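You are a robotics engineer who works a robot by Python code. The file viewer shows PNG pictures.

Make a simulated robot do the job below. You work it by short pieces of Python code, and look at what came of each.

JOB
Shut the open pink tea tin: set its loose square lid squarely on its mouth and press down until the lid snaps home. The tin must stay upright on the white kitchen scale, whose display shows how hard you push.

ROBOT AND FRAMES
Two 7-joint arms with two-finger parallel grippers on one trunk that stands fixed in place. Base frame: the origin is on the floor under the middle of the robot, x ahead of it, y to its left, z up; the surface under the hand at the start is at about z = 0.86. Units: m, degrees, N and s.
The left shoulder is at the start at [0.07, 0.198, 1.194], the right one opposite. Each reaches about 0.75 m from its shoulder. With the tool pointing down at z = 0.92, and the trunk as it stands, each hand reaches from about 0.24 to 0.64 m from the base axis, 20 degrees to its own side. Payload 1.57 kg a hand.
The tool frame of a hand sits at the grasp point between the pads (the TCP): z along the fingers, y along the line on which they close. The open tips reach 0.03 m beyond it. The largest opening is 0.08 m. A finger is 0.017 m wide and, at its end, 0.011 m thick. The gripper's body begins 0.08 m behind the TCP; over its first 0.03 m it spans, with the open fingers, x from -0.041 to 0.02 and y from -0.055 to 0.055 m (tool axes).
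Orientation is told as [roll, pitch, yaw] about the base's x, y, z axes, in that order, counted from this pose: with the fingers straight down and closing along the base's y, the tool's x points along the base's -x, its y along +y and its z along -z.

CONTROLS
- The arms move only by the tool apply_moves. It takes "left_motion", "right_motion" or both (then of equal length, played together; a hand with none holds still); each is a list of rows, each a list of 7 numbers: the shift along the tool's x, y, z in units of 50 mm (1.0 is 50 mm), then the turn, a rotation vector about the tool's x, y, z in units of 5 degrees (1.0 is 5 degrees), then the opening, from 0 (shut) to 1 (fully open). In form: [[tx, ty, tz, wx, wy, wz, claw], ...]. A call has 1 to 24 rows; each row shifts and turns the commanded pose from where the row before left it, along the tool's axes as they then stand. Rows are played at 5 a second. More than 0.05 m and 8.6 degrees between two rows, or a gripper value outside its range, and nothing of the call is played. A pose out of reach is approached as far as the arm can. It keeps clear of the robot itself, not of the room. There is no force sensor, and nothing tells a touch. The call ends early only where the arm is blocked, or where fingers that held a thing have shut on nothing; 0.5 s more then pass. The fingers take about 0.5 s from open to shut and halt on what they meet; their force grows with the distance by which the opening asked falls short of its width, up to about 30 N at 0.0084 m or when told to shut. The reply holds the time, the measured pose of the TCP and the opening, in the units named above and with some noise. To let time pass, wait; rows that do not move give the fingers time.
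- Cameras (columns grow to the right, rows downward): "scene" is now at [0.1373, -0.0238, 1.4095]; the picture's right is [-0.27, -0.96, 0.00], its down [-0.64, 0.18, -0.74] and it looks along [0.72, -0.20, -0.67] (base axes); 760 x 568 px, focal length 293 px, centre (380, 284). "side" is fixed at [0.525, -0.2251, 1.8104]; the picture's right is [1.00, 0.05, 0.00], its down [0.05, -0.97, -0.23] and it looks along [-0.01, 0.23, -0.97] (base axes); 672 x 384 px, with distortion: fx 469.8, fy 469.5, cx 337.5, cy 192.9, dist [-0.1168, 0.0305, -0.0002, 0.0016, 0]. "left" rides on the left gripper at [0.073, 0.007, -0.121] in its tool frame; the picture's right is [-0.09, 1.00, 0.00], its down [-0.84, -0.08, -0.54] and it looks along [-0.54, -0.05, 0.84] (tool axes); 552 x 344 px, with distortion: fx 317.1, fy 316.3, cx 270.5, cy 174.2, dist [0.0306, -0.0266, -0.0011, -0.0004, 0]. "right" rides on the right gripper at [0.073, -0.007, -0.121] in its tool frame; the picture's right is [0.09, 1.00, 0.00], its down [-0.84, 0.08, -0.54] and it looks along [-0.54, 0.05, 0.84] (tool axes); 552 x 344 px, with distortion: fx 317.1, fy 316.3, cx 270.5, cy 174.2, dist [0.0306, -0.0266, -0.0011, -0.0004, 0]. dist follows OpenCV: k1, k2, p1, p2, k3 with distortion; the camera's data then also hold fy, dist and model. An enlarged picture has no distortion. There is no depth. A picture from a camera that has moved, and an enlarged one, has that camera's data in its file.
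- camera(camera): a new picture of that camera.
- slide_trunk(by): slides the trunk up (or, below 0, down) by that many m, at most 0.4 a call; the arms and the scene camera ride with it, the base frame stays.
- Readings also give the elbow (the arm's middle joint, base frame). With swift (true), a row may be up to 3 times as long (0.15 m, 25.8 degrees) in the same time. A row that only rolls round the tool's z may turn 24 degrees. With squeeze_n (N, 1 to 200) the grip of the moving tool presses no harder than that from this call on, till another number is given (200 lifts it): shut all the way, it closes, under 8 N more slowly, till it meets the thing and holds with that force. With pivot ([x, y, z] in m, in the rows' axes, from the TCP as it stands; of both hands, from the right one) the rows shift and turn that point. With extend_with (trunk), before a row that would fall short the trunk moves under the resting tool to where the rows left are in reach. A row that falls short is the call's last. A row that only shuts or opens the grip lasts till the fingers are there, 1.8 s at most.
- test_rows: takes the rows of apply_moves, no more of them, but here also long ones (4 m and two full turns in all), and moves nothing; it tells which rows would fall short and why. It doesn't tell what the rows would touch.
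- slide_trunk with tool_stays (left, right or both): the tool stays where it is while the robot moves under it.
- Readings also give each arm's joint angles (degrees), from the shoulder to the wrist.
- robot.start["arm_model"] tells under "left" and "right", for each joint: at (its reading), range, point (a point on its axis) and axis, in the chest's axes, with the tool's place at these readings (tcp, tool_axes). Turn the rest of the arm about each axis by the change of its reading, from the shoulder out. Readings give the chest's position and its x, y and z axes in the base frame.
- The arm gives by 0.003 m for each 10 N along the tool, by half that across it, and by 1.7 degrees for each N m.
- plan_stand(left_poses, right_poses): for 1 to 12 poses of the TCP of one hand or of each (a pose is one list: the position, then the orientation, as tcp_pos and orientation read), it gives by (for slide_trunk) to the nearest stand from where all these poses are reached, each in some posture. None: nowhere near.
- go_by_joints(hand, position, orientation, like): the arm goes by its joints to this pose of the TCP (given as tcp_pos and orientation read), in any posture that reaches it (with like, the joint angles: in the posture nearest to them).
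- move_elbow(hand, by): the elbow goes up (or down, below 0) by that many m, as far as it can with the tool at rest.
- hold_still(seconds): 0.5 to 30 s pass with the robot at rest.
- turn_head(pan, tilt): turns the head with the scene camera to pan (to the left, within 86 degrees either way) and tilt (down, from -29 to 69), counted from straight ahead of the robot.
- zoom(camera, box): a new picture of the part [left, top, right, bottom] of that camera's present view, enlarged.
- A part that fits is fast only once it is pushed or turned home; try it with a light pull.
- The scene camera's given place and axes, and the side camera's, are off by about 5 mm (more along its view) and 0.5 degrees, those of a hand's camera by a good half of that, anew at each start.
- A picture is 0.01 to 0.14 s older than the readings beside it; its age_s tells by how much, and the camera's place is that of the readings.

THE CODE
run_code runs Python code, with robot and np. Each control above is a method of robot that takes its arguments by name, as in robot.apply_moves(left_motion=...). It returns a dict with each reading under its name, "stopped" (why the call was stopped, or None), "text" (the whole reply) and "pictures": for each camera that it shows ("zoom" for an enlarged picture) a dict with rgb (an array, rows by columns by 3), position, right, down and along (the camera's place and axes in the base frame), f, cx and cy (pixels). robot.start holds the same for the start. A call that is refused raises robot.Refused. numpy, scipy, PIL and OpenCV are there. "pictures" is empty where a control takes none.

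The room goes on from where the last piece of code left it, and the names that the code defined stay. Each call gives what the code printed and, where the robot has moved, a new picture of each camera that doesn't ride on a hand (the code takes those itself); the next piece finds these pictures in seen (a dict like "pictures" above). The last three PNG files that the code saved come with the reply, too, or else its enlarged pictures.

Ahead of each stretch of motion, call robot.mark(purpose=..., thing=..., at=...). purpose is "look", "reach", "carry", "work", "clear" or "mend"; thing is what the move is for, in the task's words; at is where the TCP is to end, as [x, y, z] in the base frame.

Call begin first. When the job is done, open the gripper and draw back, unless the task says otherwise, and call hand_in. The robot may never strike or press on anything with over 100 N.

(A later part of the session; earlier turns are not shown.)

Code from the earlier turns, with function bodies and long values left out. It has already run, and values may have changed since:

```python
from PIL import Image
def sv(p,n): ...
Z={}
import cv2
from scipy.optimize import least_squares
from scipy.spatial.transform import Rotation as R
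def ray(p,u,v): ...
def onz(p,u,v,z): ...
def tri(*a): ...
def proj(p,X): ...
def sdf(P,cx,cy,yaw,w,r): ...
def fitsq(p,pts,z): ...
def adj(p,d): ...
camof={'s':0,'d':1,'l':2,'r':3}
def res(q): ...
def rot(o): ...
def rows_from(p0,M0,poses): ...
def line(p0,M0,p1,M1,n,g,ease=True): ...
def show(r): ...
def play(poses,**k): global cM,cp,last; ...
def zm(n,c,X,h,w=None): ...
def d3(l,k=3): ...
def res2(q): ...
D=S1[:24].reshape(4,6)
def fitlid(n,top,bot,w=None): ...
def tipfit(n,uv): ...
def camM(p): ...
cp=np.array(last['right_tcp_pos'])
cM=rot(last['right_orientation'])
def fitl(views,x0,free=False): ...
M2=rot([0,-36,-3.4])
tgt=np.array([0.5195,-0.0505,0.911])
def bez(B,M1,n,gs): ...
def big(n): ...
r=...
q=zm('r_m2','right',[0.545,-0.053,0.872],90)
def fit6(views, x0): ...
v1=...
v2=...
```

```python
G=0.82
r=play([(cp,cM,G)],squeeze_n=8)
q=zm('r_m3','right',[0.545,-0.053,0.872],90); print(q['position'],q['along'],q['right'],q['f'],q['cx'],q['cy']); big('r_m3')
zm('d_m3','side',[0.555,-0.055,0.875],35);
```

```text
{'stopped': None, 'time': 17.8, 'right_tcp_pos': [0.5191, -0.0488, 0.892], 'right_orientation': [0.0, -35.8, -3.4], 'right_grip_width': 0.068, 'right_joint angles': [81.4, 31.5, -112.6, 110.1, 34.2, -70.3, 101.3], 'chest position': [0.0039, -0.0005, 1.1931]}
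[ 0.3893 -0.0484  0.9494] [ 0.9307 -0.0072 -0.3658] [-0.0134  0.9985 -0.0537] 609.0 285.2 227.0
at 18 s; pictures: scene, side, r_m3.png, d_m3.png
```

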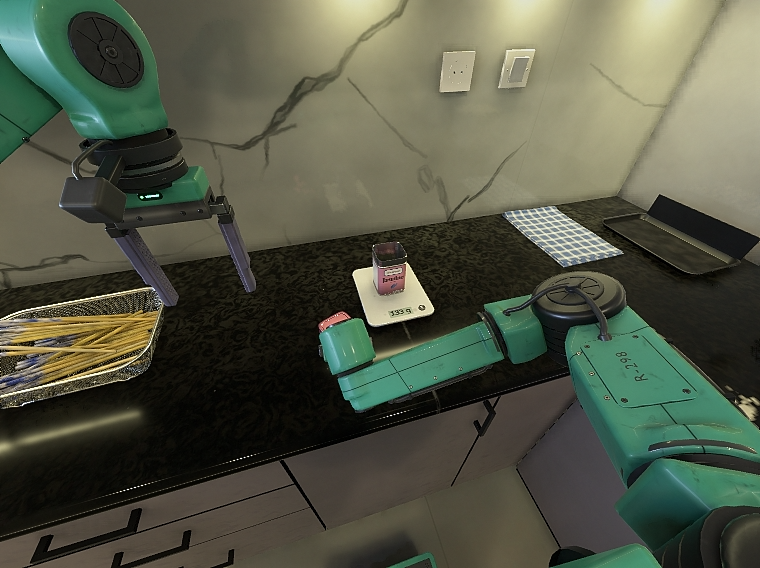

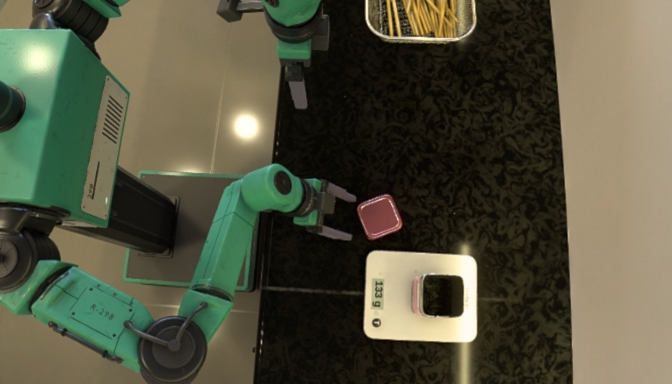

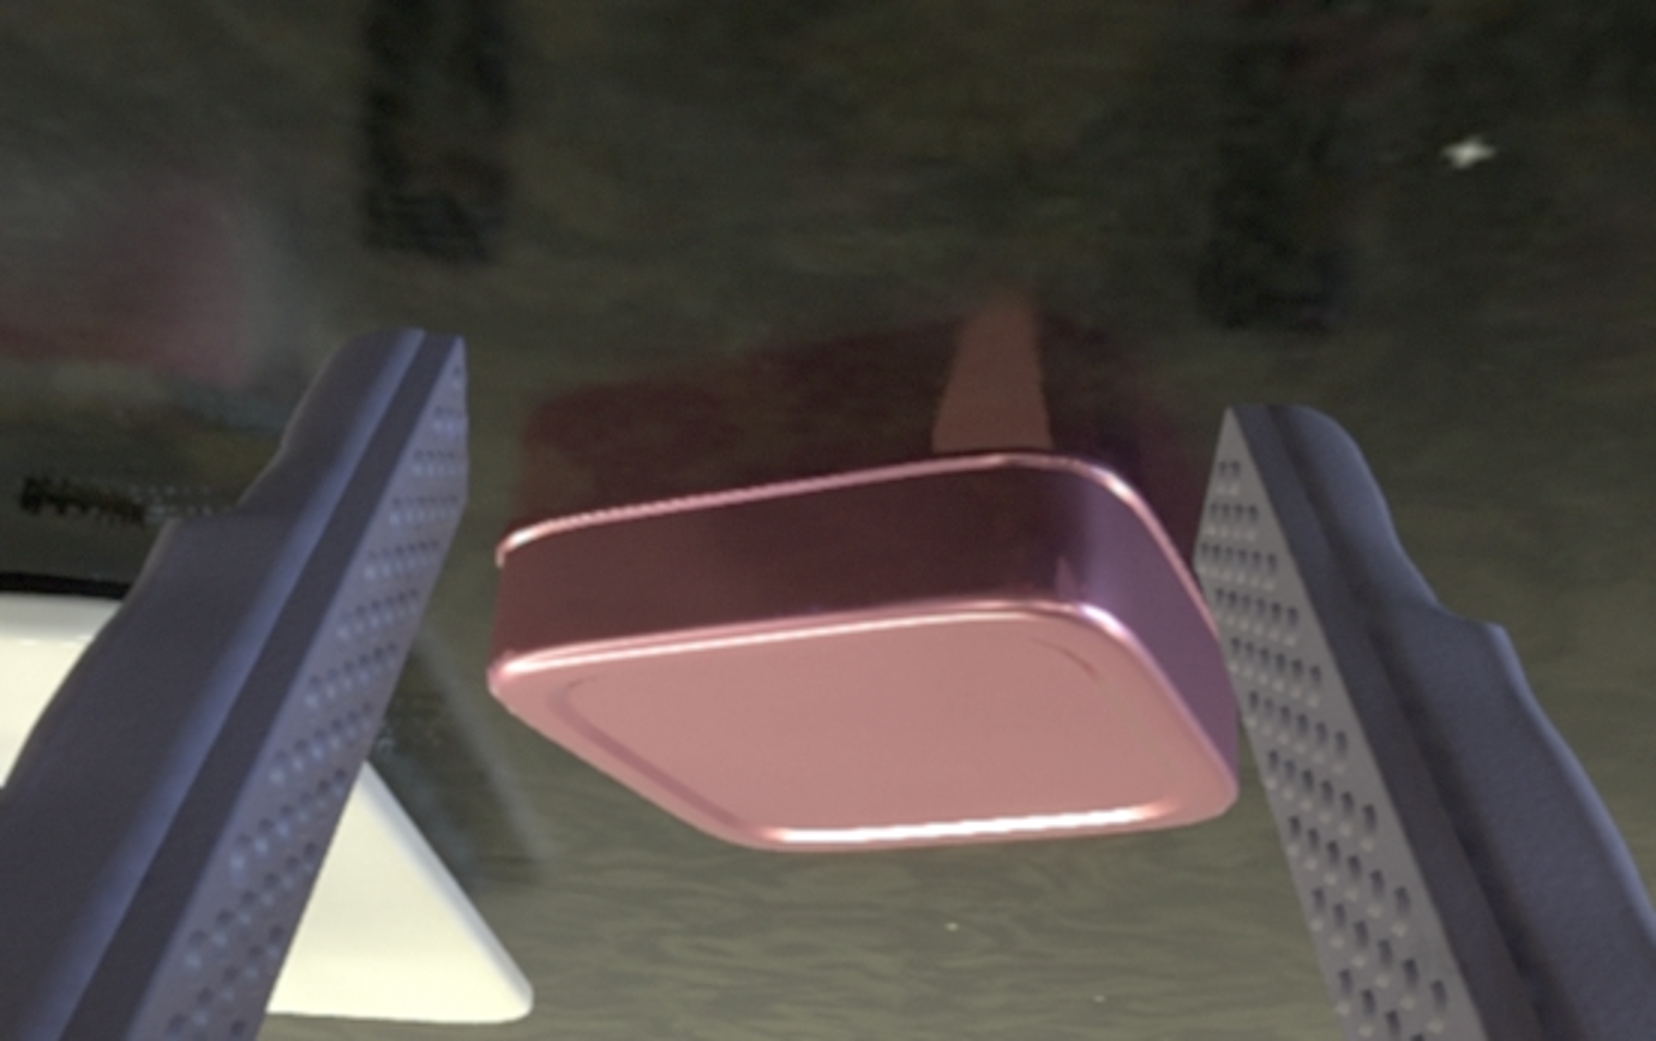

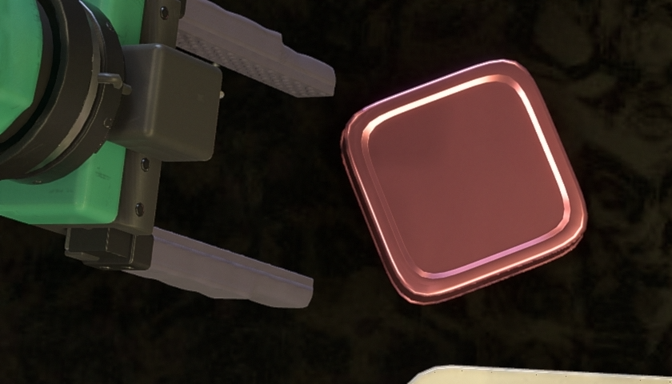

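```python
V=[('d_m3',[(343,135),(365,105),(430,82),(495,61),(522,66),(540,95),(562,150),(586,210),(580,238),(550,256),(490,277),(430,297),(405,290),(375,225),(352,170)],[(415,304),(490,284),(560,260)])]
print(fitl(V,[0.595,-0.047,24]))
v3=('r_m3',d3([(490,690),(600,763),(700,823),(760,847),(830,852),(1000,840),(1160,827),(1225,808),(1185,715),(1110,618),(1020,600),(780,623),(540,652)]),d3([(520,528),(600,508),(800,477),(980,452),(1060,452),(1120,478),(1180,570)]),1)
print(fit6([v3],[0.595,-0.047,0.878,0,0,24]))
# creep during the first lift, from the two hand pictures
def common(n,f=1900,cx=830,cy=900):
    p=Z[n]; k=f/p['f']; A=np.array([[k,0,cx-k*p['cx']],[0,k,cy-k*p['cy']]])
    return cv2.cvtColor(cv2.warpAffine(p['rgb'],A,(1656,1041),flags=cv2.INTER_CUBIC),cv2.COLOR_RGB2GRAY)
for a,b,n in [('r_lid5','r_lid7','c1'),('r_lid7','r_lid8','c2')]:
    g1,g2=common(a),common(b); Image.fromarray(np.dstack([g1,g2,g2])).point(lambda v:255*(v/255)**0.6).save(n+'.png')
```

```text
(array([ 0.594 , -0.0462, 22.4072,  0.0748]), np.float64(0.34))
(array([ 0.597 , -0.0454,  0.8763, -0.0282, -0.8404, 23.9673]), np.float64(0.47))
at 18 s; pictures: c1.png, c2.png
```

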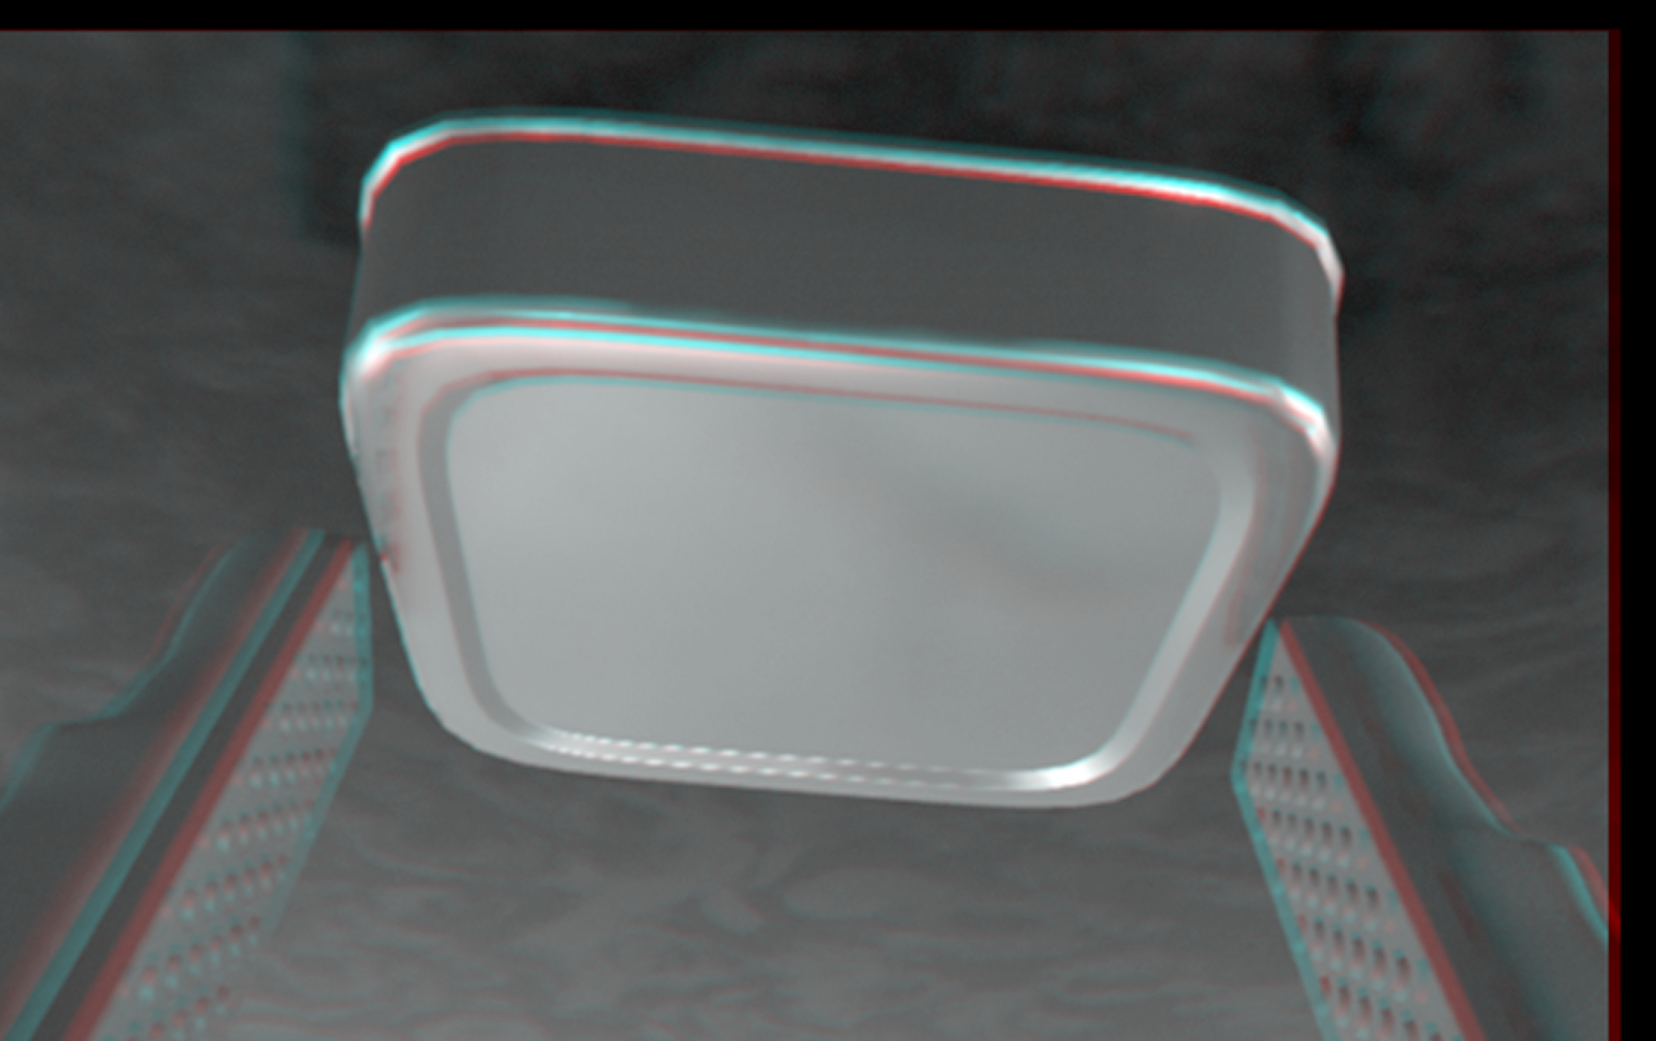

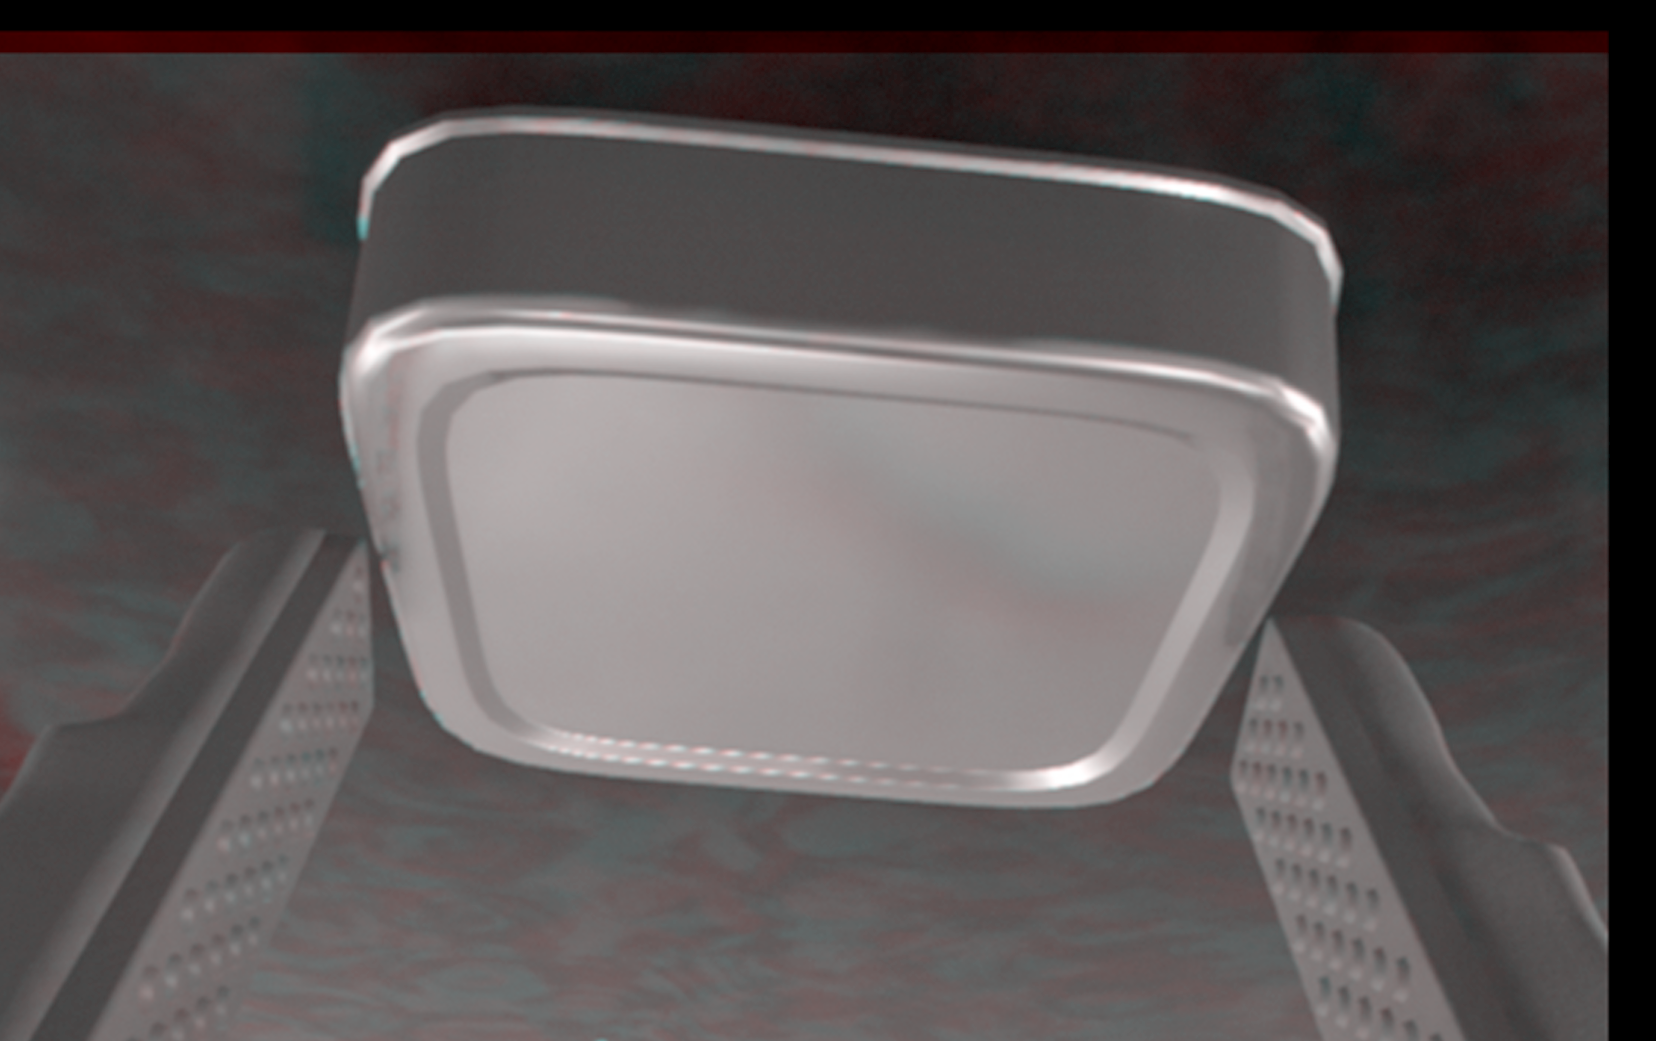

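```python
M3=rot([0.2,-36,23.1]); tgt=np.array([0.5869,-0.0501,0.910])
robot.mark(purpose='mend',thing='square lid',at=[0.5869,-0.0501,0.9])
r=play(bez([cp,cp+[0,0,0.04],tgt+[-0.02,0,0.025],tgt],M3,9,1))
q=zm('r_n1','right',[0.596,-0.046,0.875],85); print(q['position'],q['along'],q['right'],q['f'],q['cx'],q['cy']); big('r_n1')
zm('d_n1','side',[0.597,-0.046,0.875],35);
```

```text
{'stopped': None, 'time': 19.9, 'right_tcp_pos': [0.5874, -0.049, 0.9111], 'right_orientation': [0.0, -35.9, 23.5], 'right_grip_width': 0.08, 'right_joint angles': [86.6, 33.9, -112.5, 97.7, 48.6, -43.8, 63.0], 'chest position': [0.0045, -0.0003, 1.1941]}
[ 0.4708 -0.1058  0.9673] [ 0.832   0.4169 -0.366 ] [-0.4665  0.8829 -0.0547] 646.5 278.8 313.5
at 20 s; pictures: scene, side, r_n1.png, d_n1.png
```

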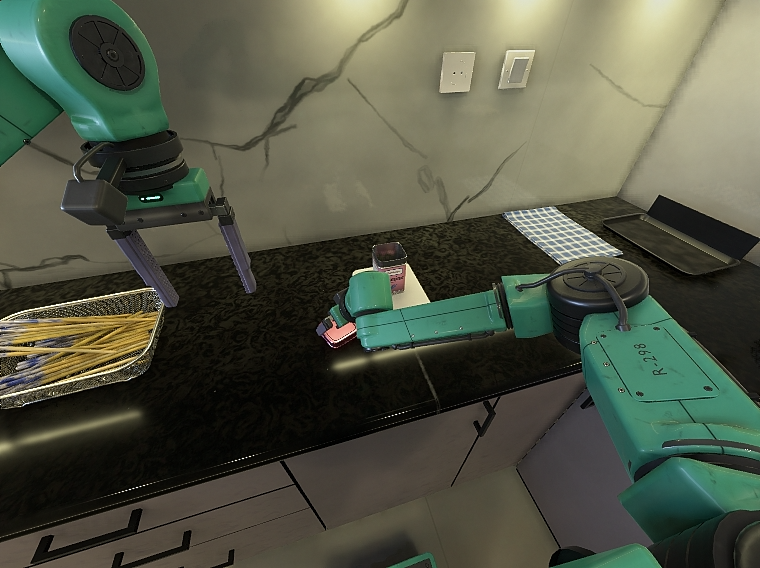

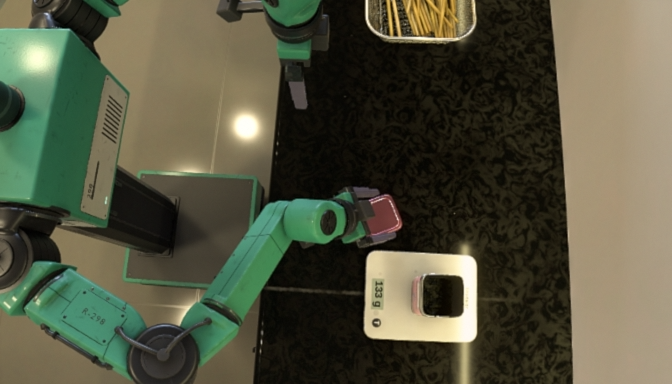

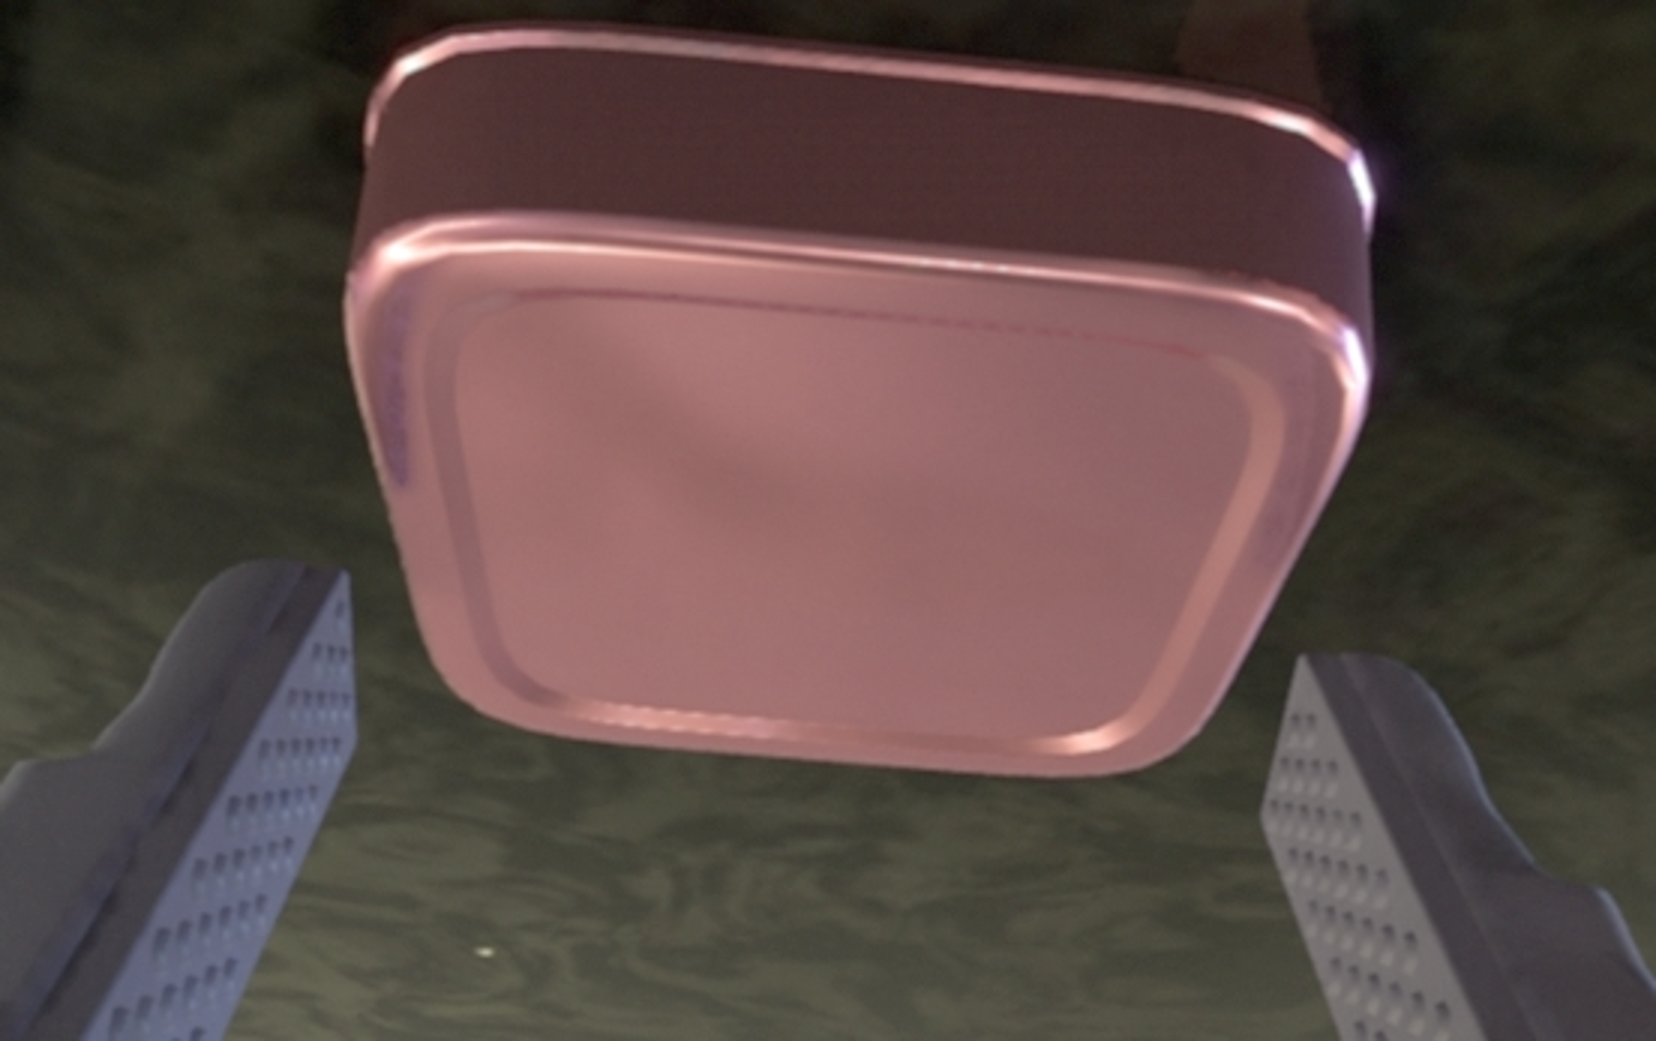

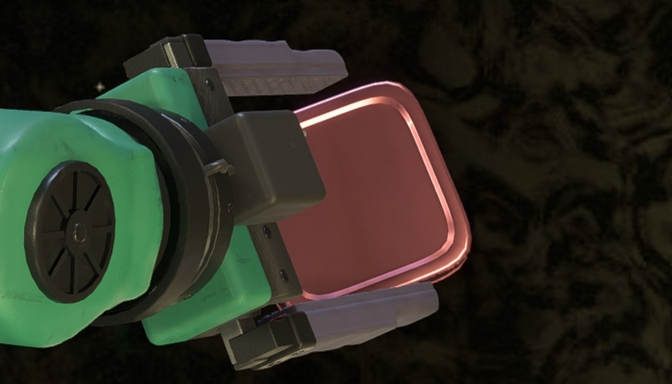

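```python
c1=cp+cM[:,1]*0.00025+[-0.0005,-0.0002,-0.003]
r=play([(c1,cM,1)]+line(c1,cM,c1+[0,0,-0.015],cM,6,1,ease=False))
q=zm('r_n2','right',[0.596,-0.046,0.875],85); print(q['position'],q['along'],q['right'],q['f'],q['cx'],q['cy']); big('r_n2')
zm('d_n2','side',[0.597,-0.046,0.875],35); zm('s_n2','scene',[0.59,-0.03,0.875],25);
```

```text
{'stopped': None, 'time': 21.6, 'right_tcp_pos': [0.5863, -0.05, 0.903], 'right_orientation': [-0.1, -36.9, 23.5], 'right_grip_width': 0.0798, 'right_joint angles': [85.7, 33.5, -113.8, 96.6, 45.6, -41.7, 65.2], 'chest position': [0.0002, -0.0003, 1.1936]}
[ 0.4692 -0.1066  0.9564] [ 0.839   0.4185 -0.3478] [-0.4645  0.8837 -0.0572] 644.1 279.8 284.7
at 22 s; pictures: scene, side, r_n2.png, d_n2.png, s_n2.png
```

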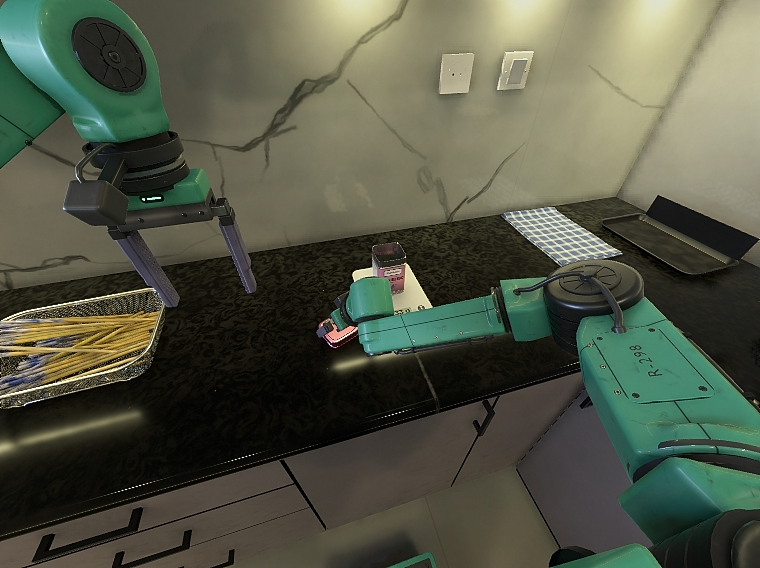

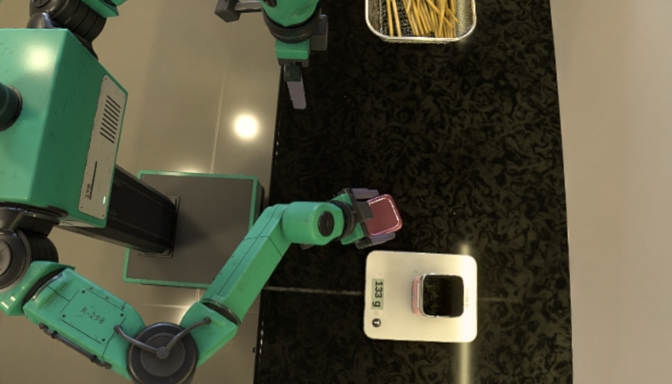

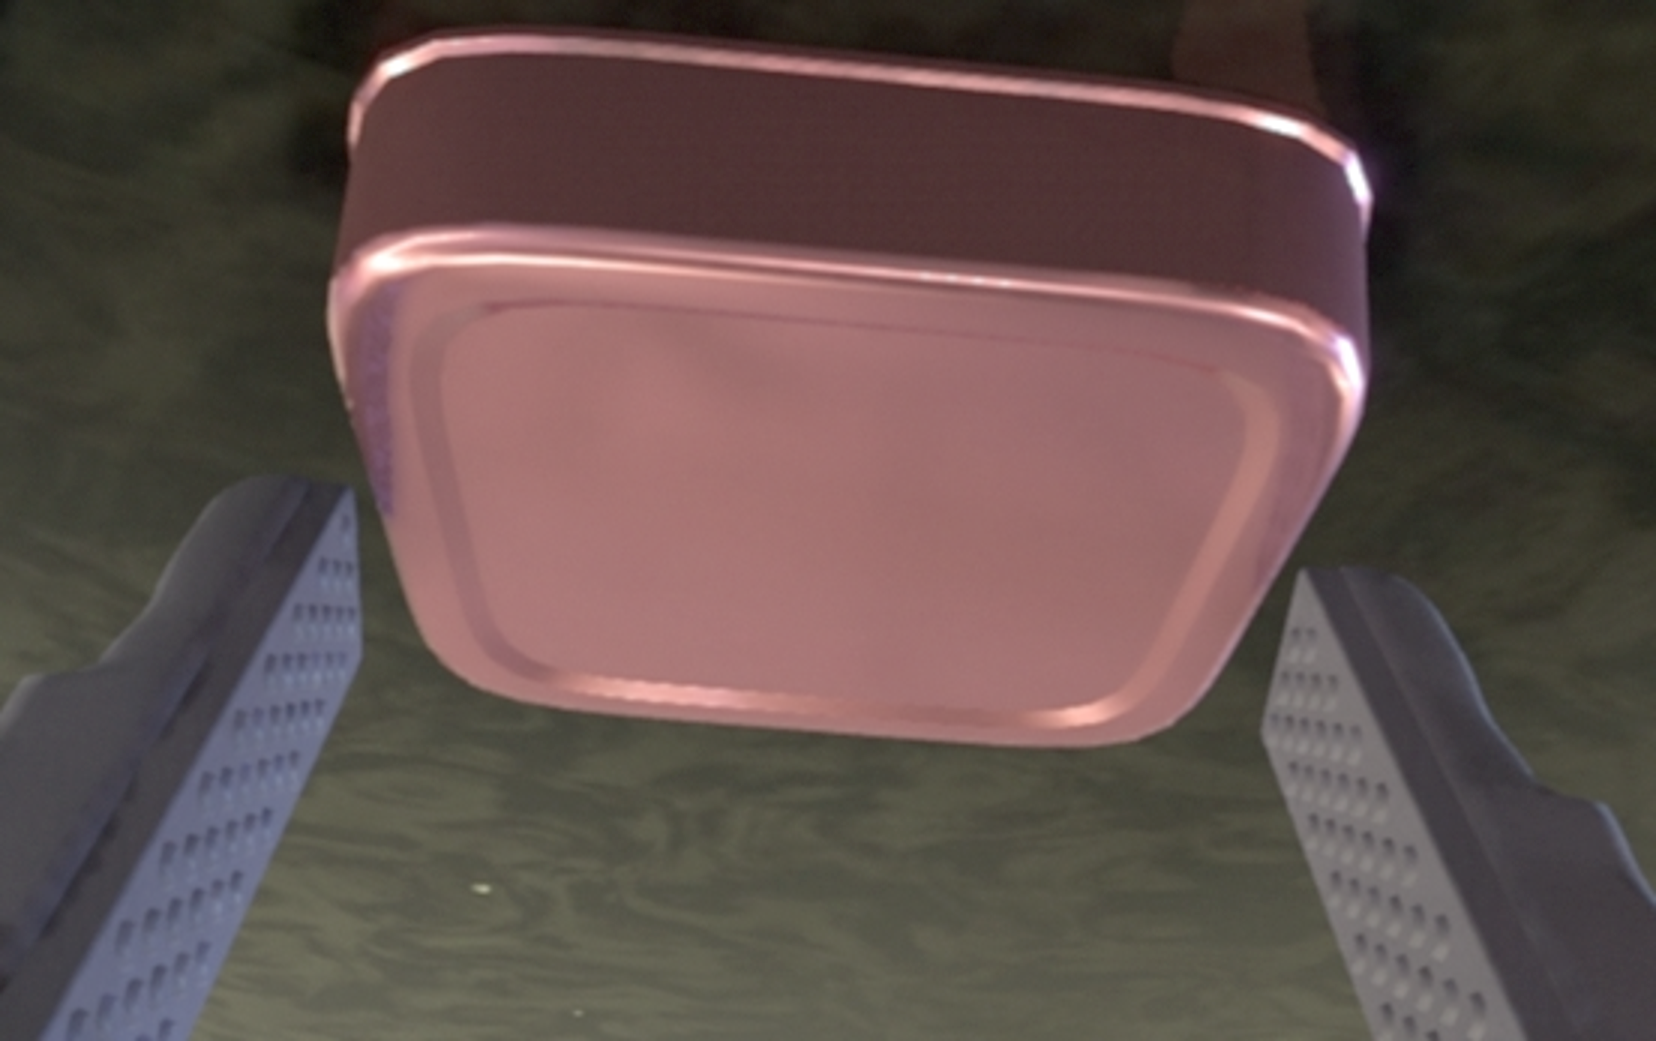

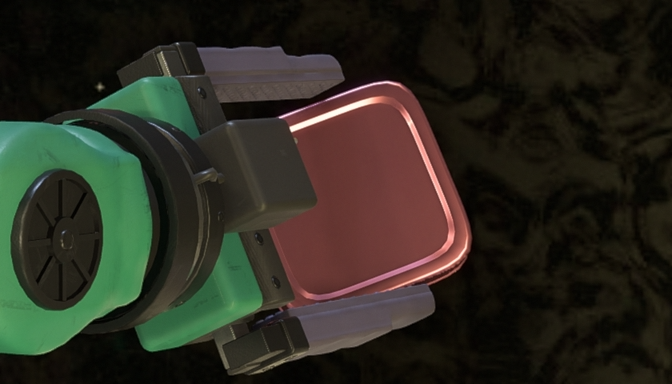

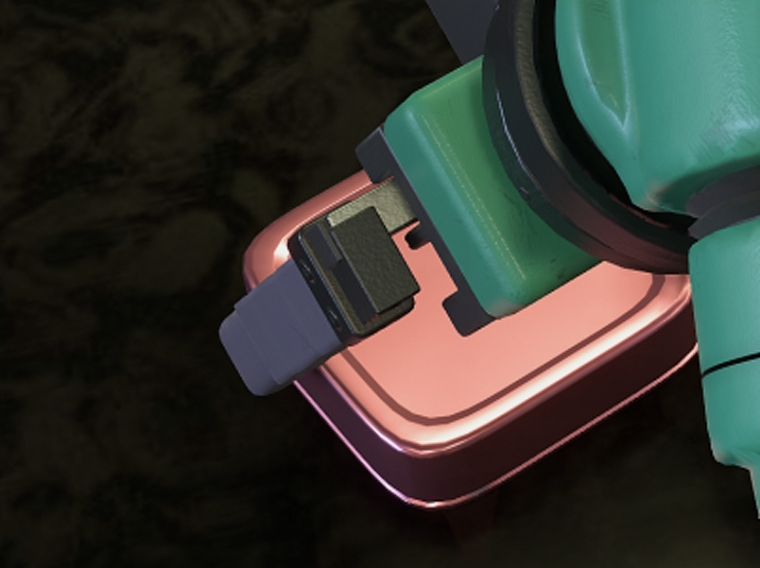

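```python
tp_=np.array(last['right_tcp_pos']); 
def tipzoom(tag):
    out=[]
    for nm,b in (('a',[160,92,220,130]),('b',[316,108,376,146])):
        q=robot.zoom(camera='right',box=b)['pictures']['zoom']; Z['r_'+tag+nm]=q; out.append(q['rgb'])
    return np.hstack(out)
TZ=[tipzoom('n2')]
r=play(line(cp,cM,cp+[0,0,0.0113],cM,3,1))
q=zm('r_n3','right',[0.596,-0.046,0.875],85); print(q['position'],q['along'],q['right'],q['f'],q['cx'],q['cy']); big('r_n3')
TZ.append(tipzoom('n3'))
def ov(a,b,n='c1'):
    g1,g2=common(a),common(b); Image.fromarray(np.dstack([g1,g2,g2])).point(lambda v:255*(v/255)**0.6).save(n+'.png')
ov('r_n2','r_n3')
Image.fromarray(np.vstack(TZ)).point(lambda v:255*(v/255)**0.7).save('tz.png'); print(cp)
```

```text
{'stopped': None, 'time': 22.4, 'right_tcp_pos': [0.5865, -0.0483, 0.9045], 'right_orientation': [0.1, -35.9, 23.5], 'right_grip_width': 0.0801, 'right_joint angles': [86.4, 33.5, -113.6, 97.3, 47.4, -42.8, 64.4], 'chest position': [0.0032, -0.0003, 1.1931]}
[ 0.469  -0.1053  0.9593] [ 0.8332  0.4142 -0.3663] [-0.4635  0.8845 -0.0541] 644.1 283.8 282.7
[ 0.5863 -0.0501  0.9033]
at 22 s; pictures: scene, side, r_n3.png, c1.png, tz.png
```

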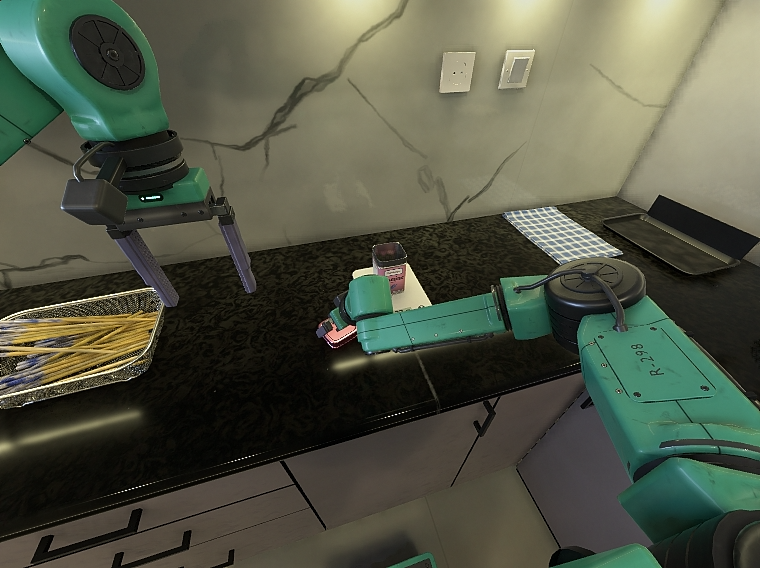

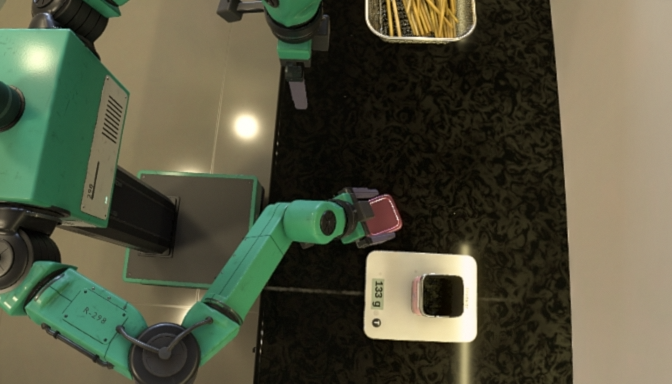

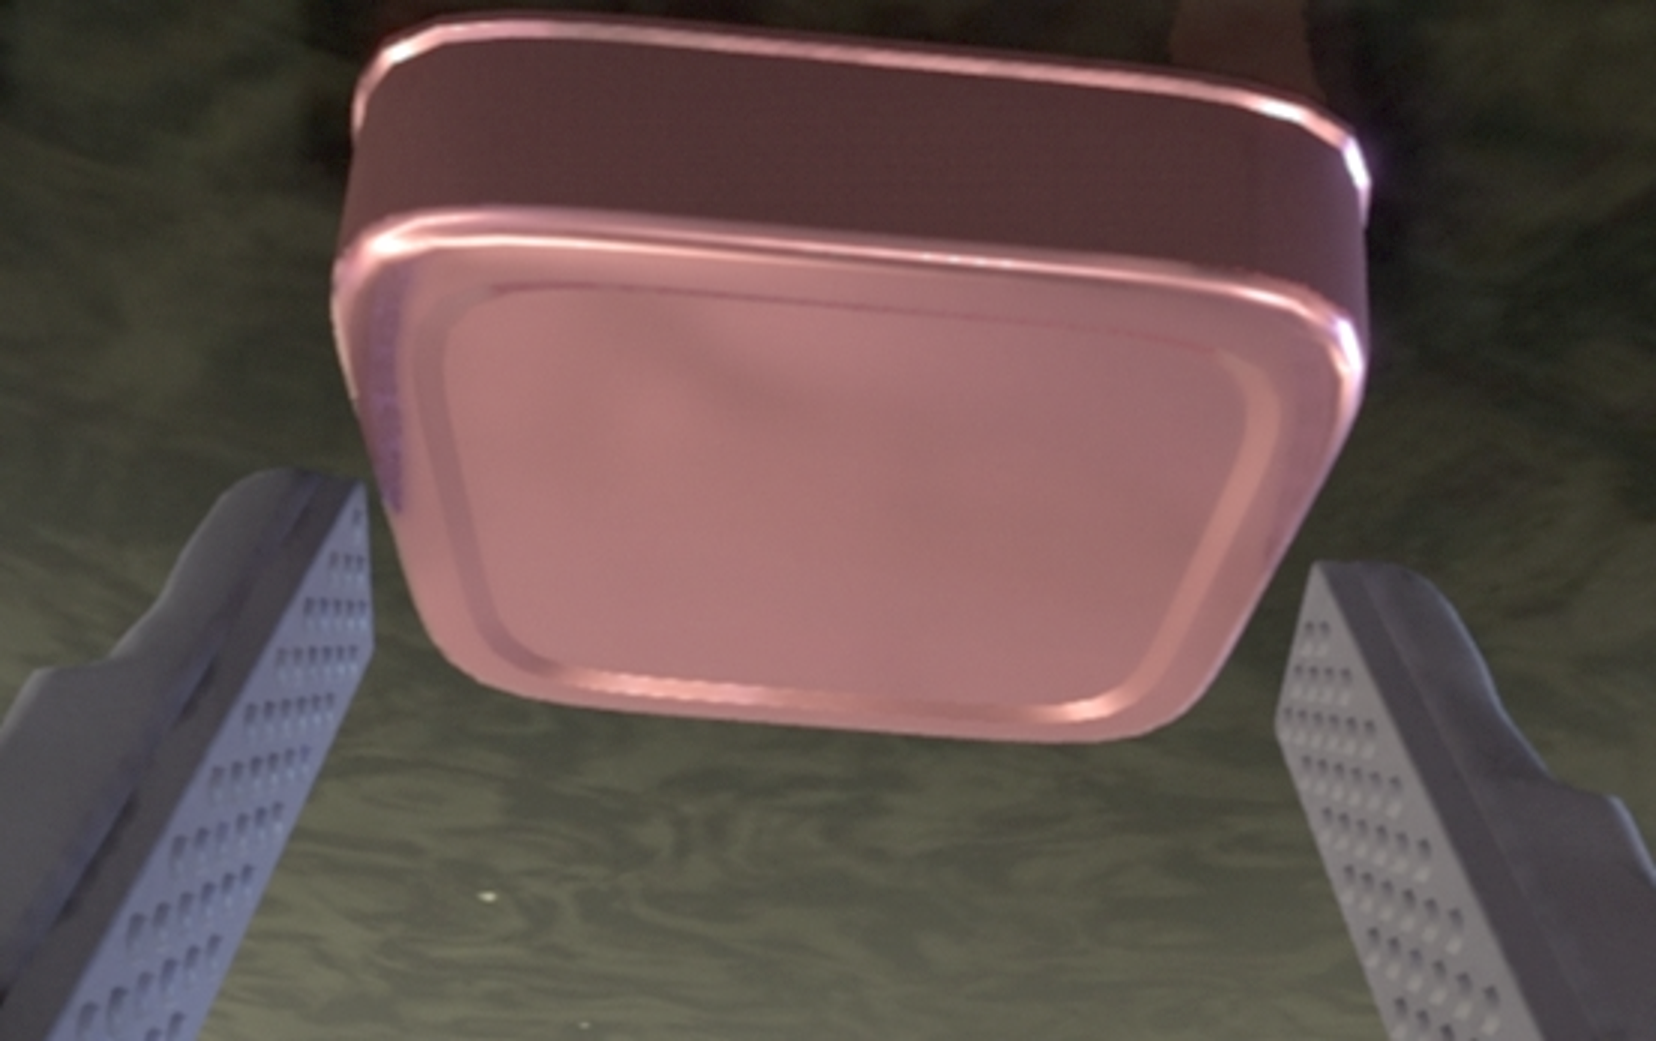

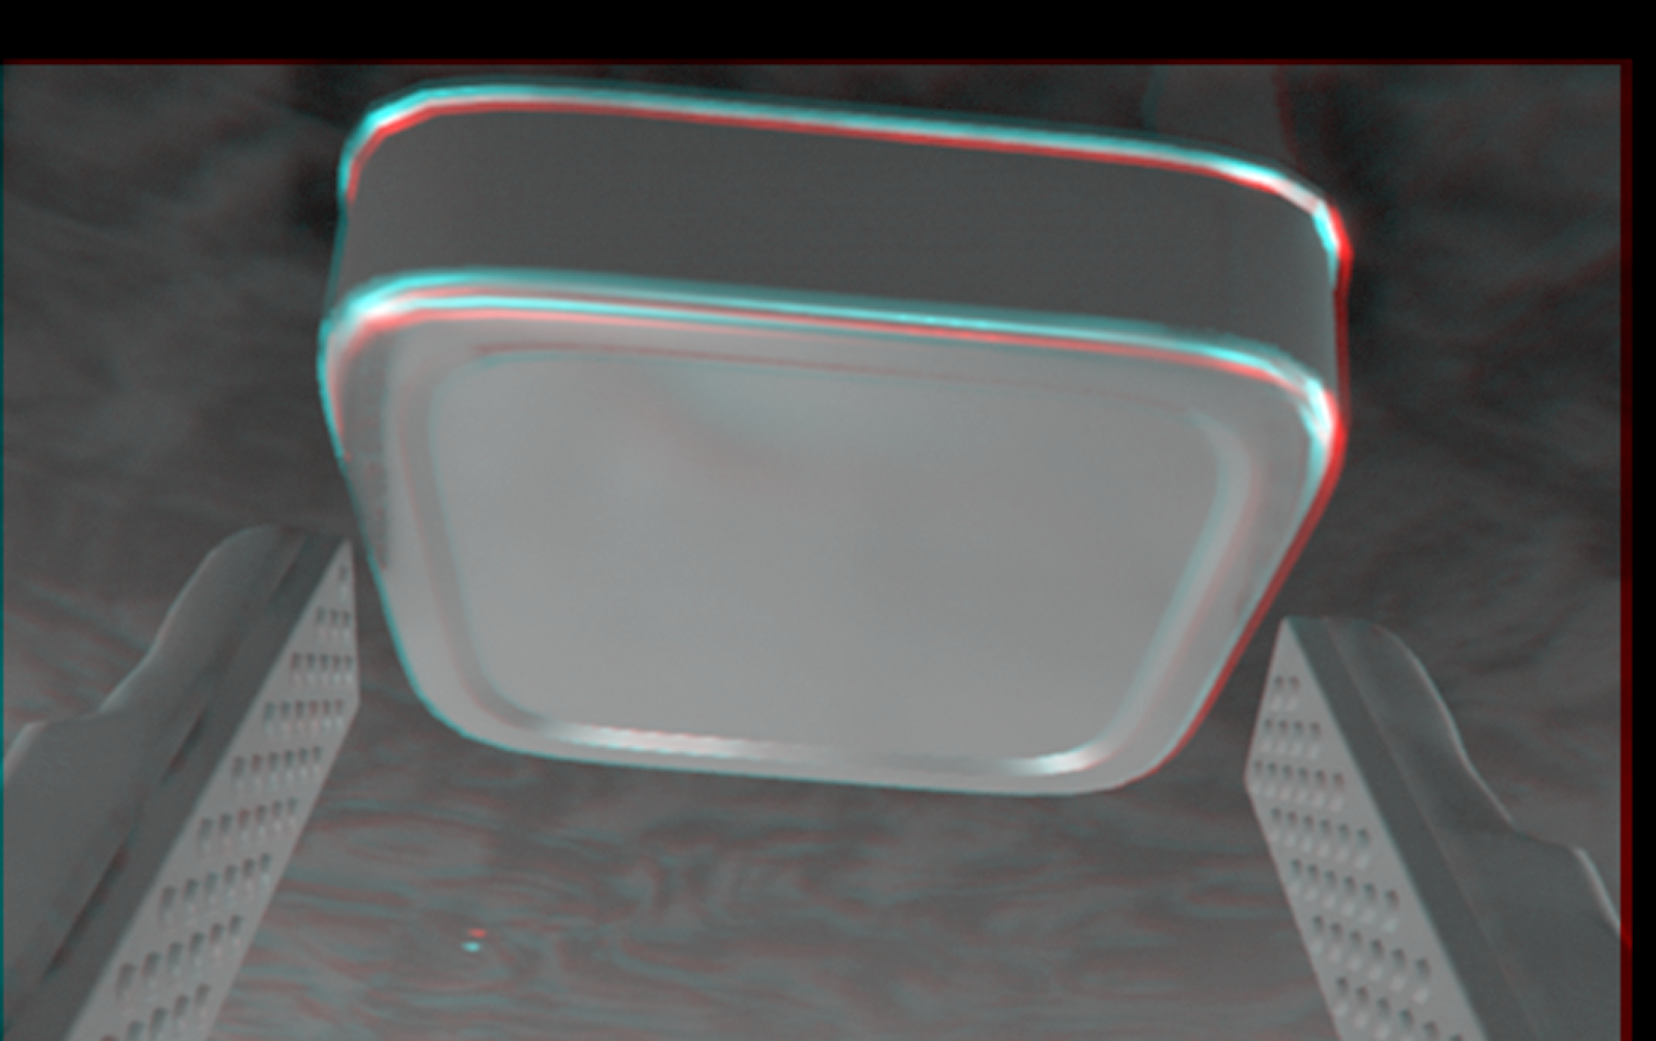

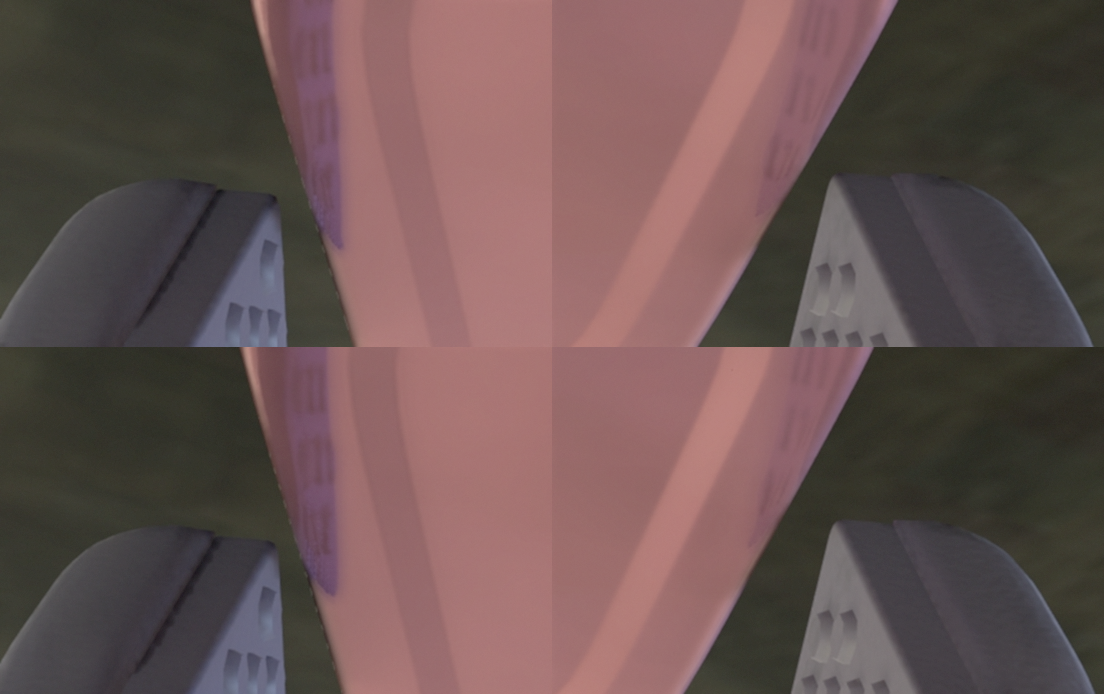

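```python
G=0
r=play([(cp,cM,G)],squeeze_n=4)
q=zm('r_n4','right',[0.596,-0.046,0.875],85); print(q['position'],q['along'],q['right'],q['f'],q['cx'],q['cy'])
TZ.append(tipzoom('n4'))
ov('r_n3','r_n4')
Image.fromarray(np.vstack(TZ[-2:])).point(lambda v:255*(v/255)**0.7).save('tz.png')
```

```text
{'stopped': None, 'time': 23.1, 'right_tcp_pos': [0.5861, -0.0487, 0.9046], 'right_orientation': [0.0, -35.8, 23.5], 'right_grip_width': 0.0775, 'right_joint angles': [86.5, 33.6, -113.6, 97.4, 47.6, -42.9, 64.3], 'chest position': [0.0032, -0.0002, 1.1933]}
[ 0.4688 -0.1058  0.9597] [ 0.8326  0.414  -0.3678] [-0.4635  0.8845 -0.0538] 646.5 282.8 283.1
at 23 s; pictures: scene, side, r_n4.png, c1.png, tz.png
```

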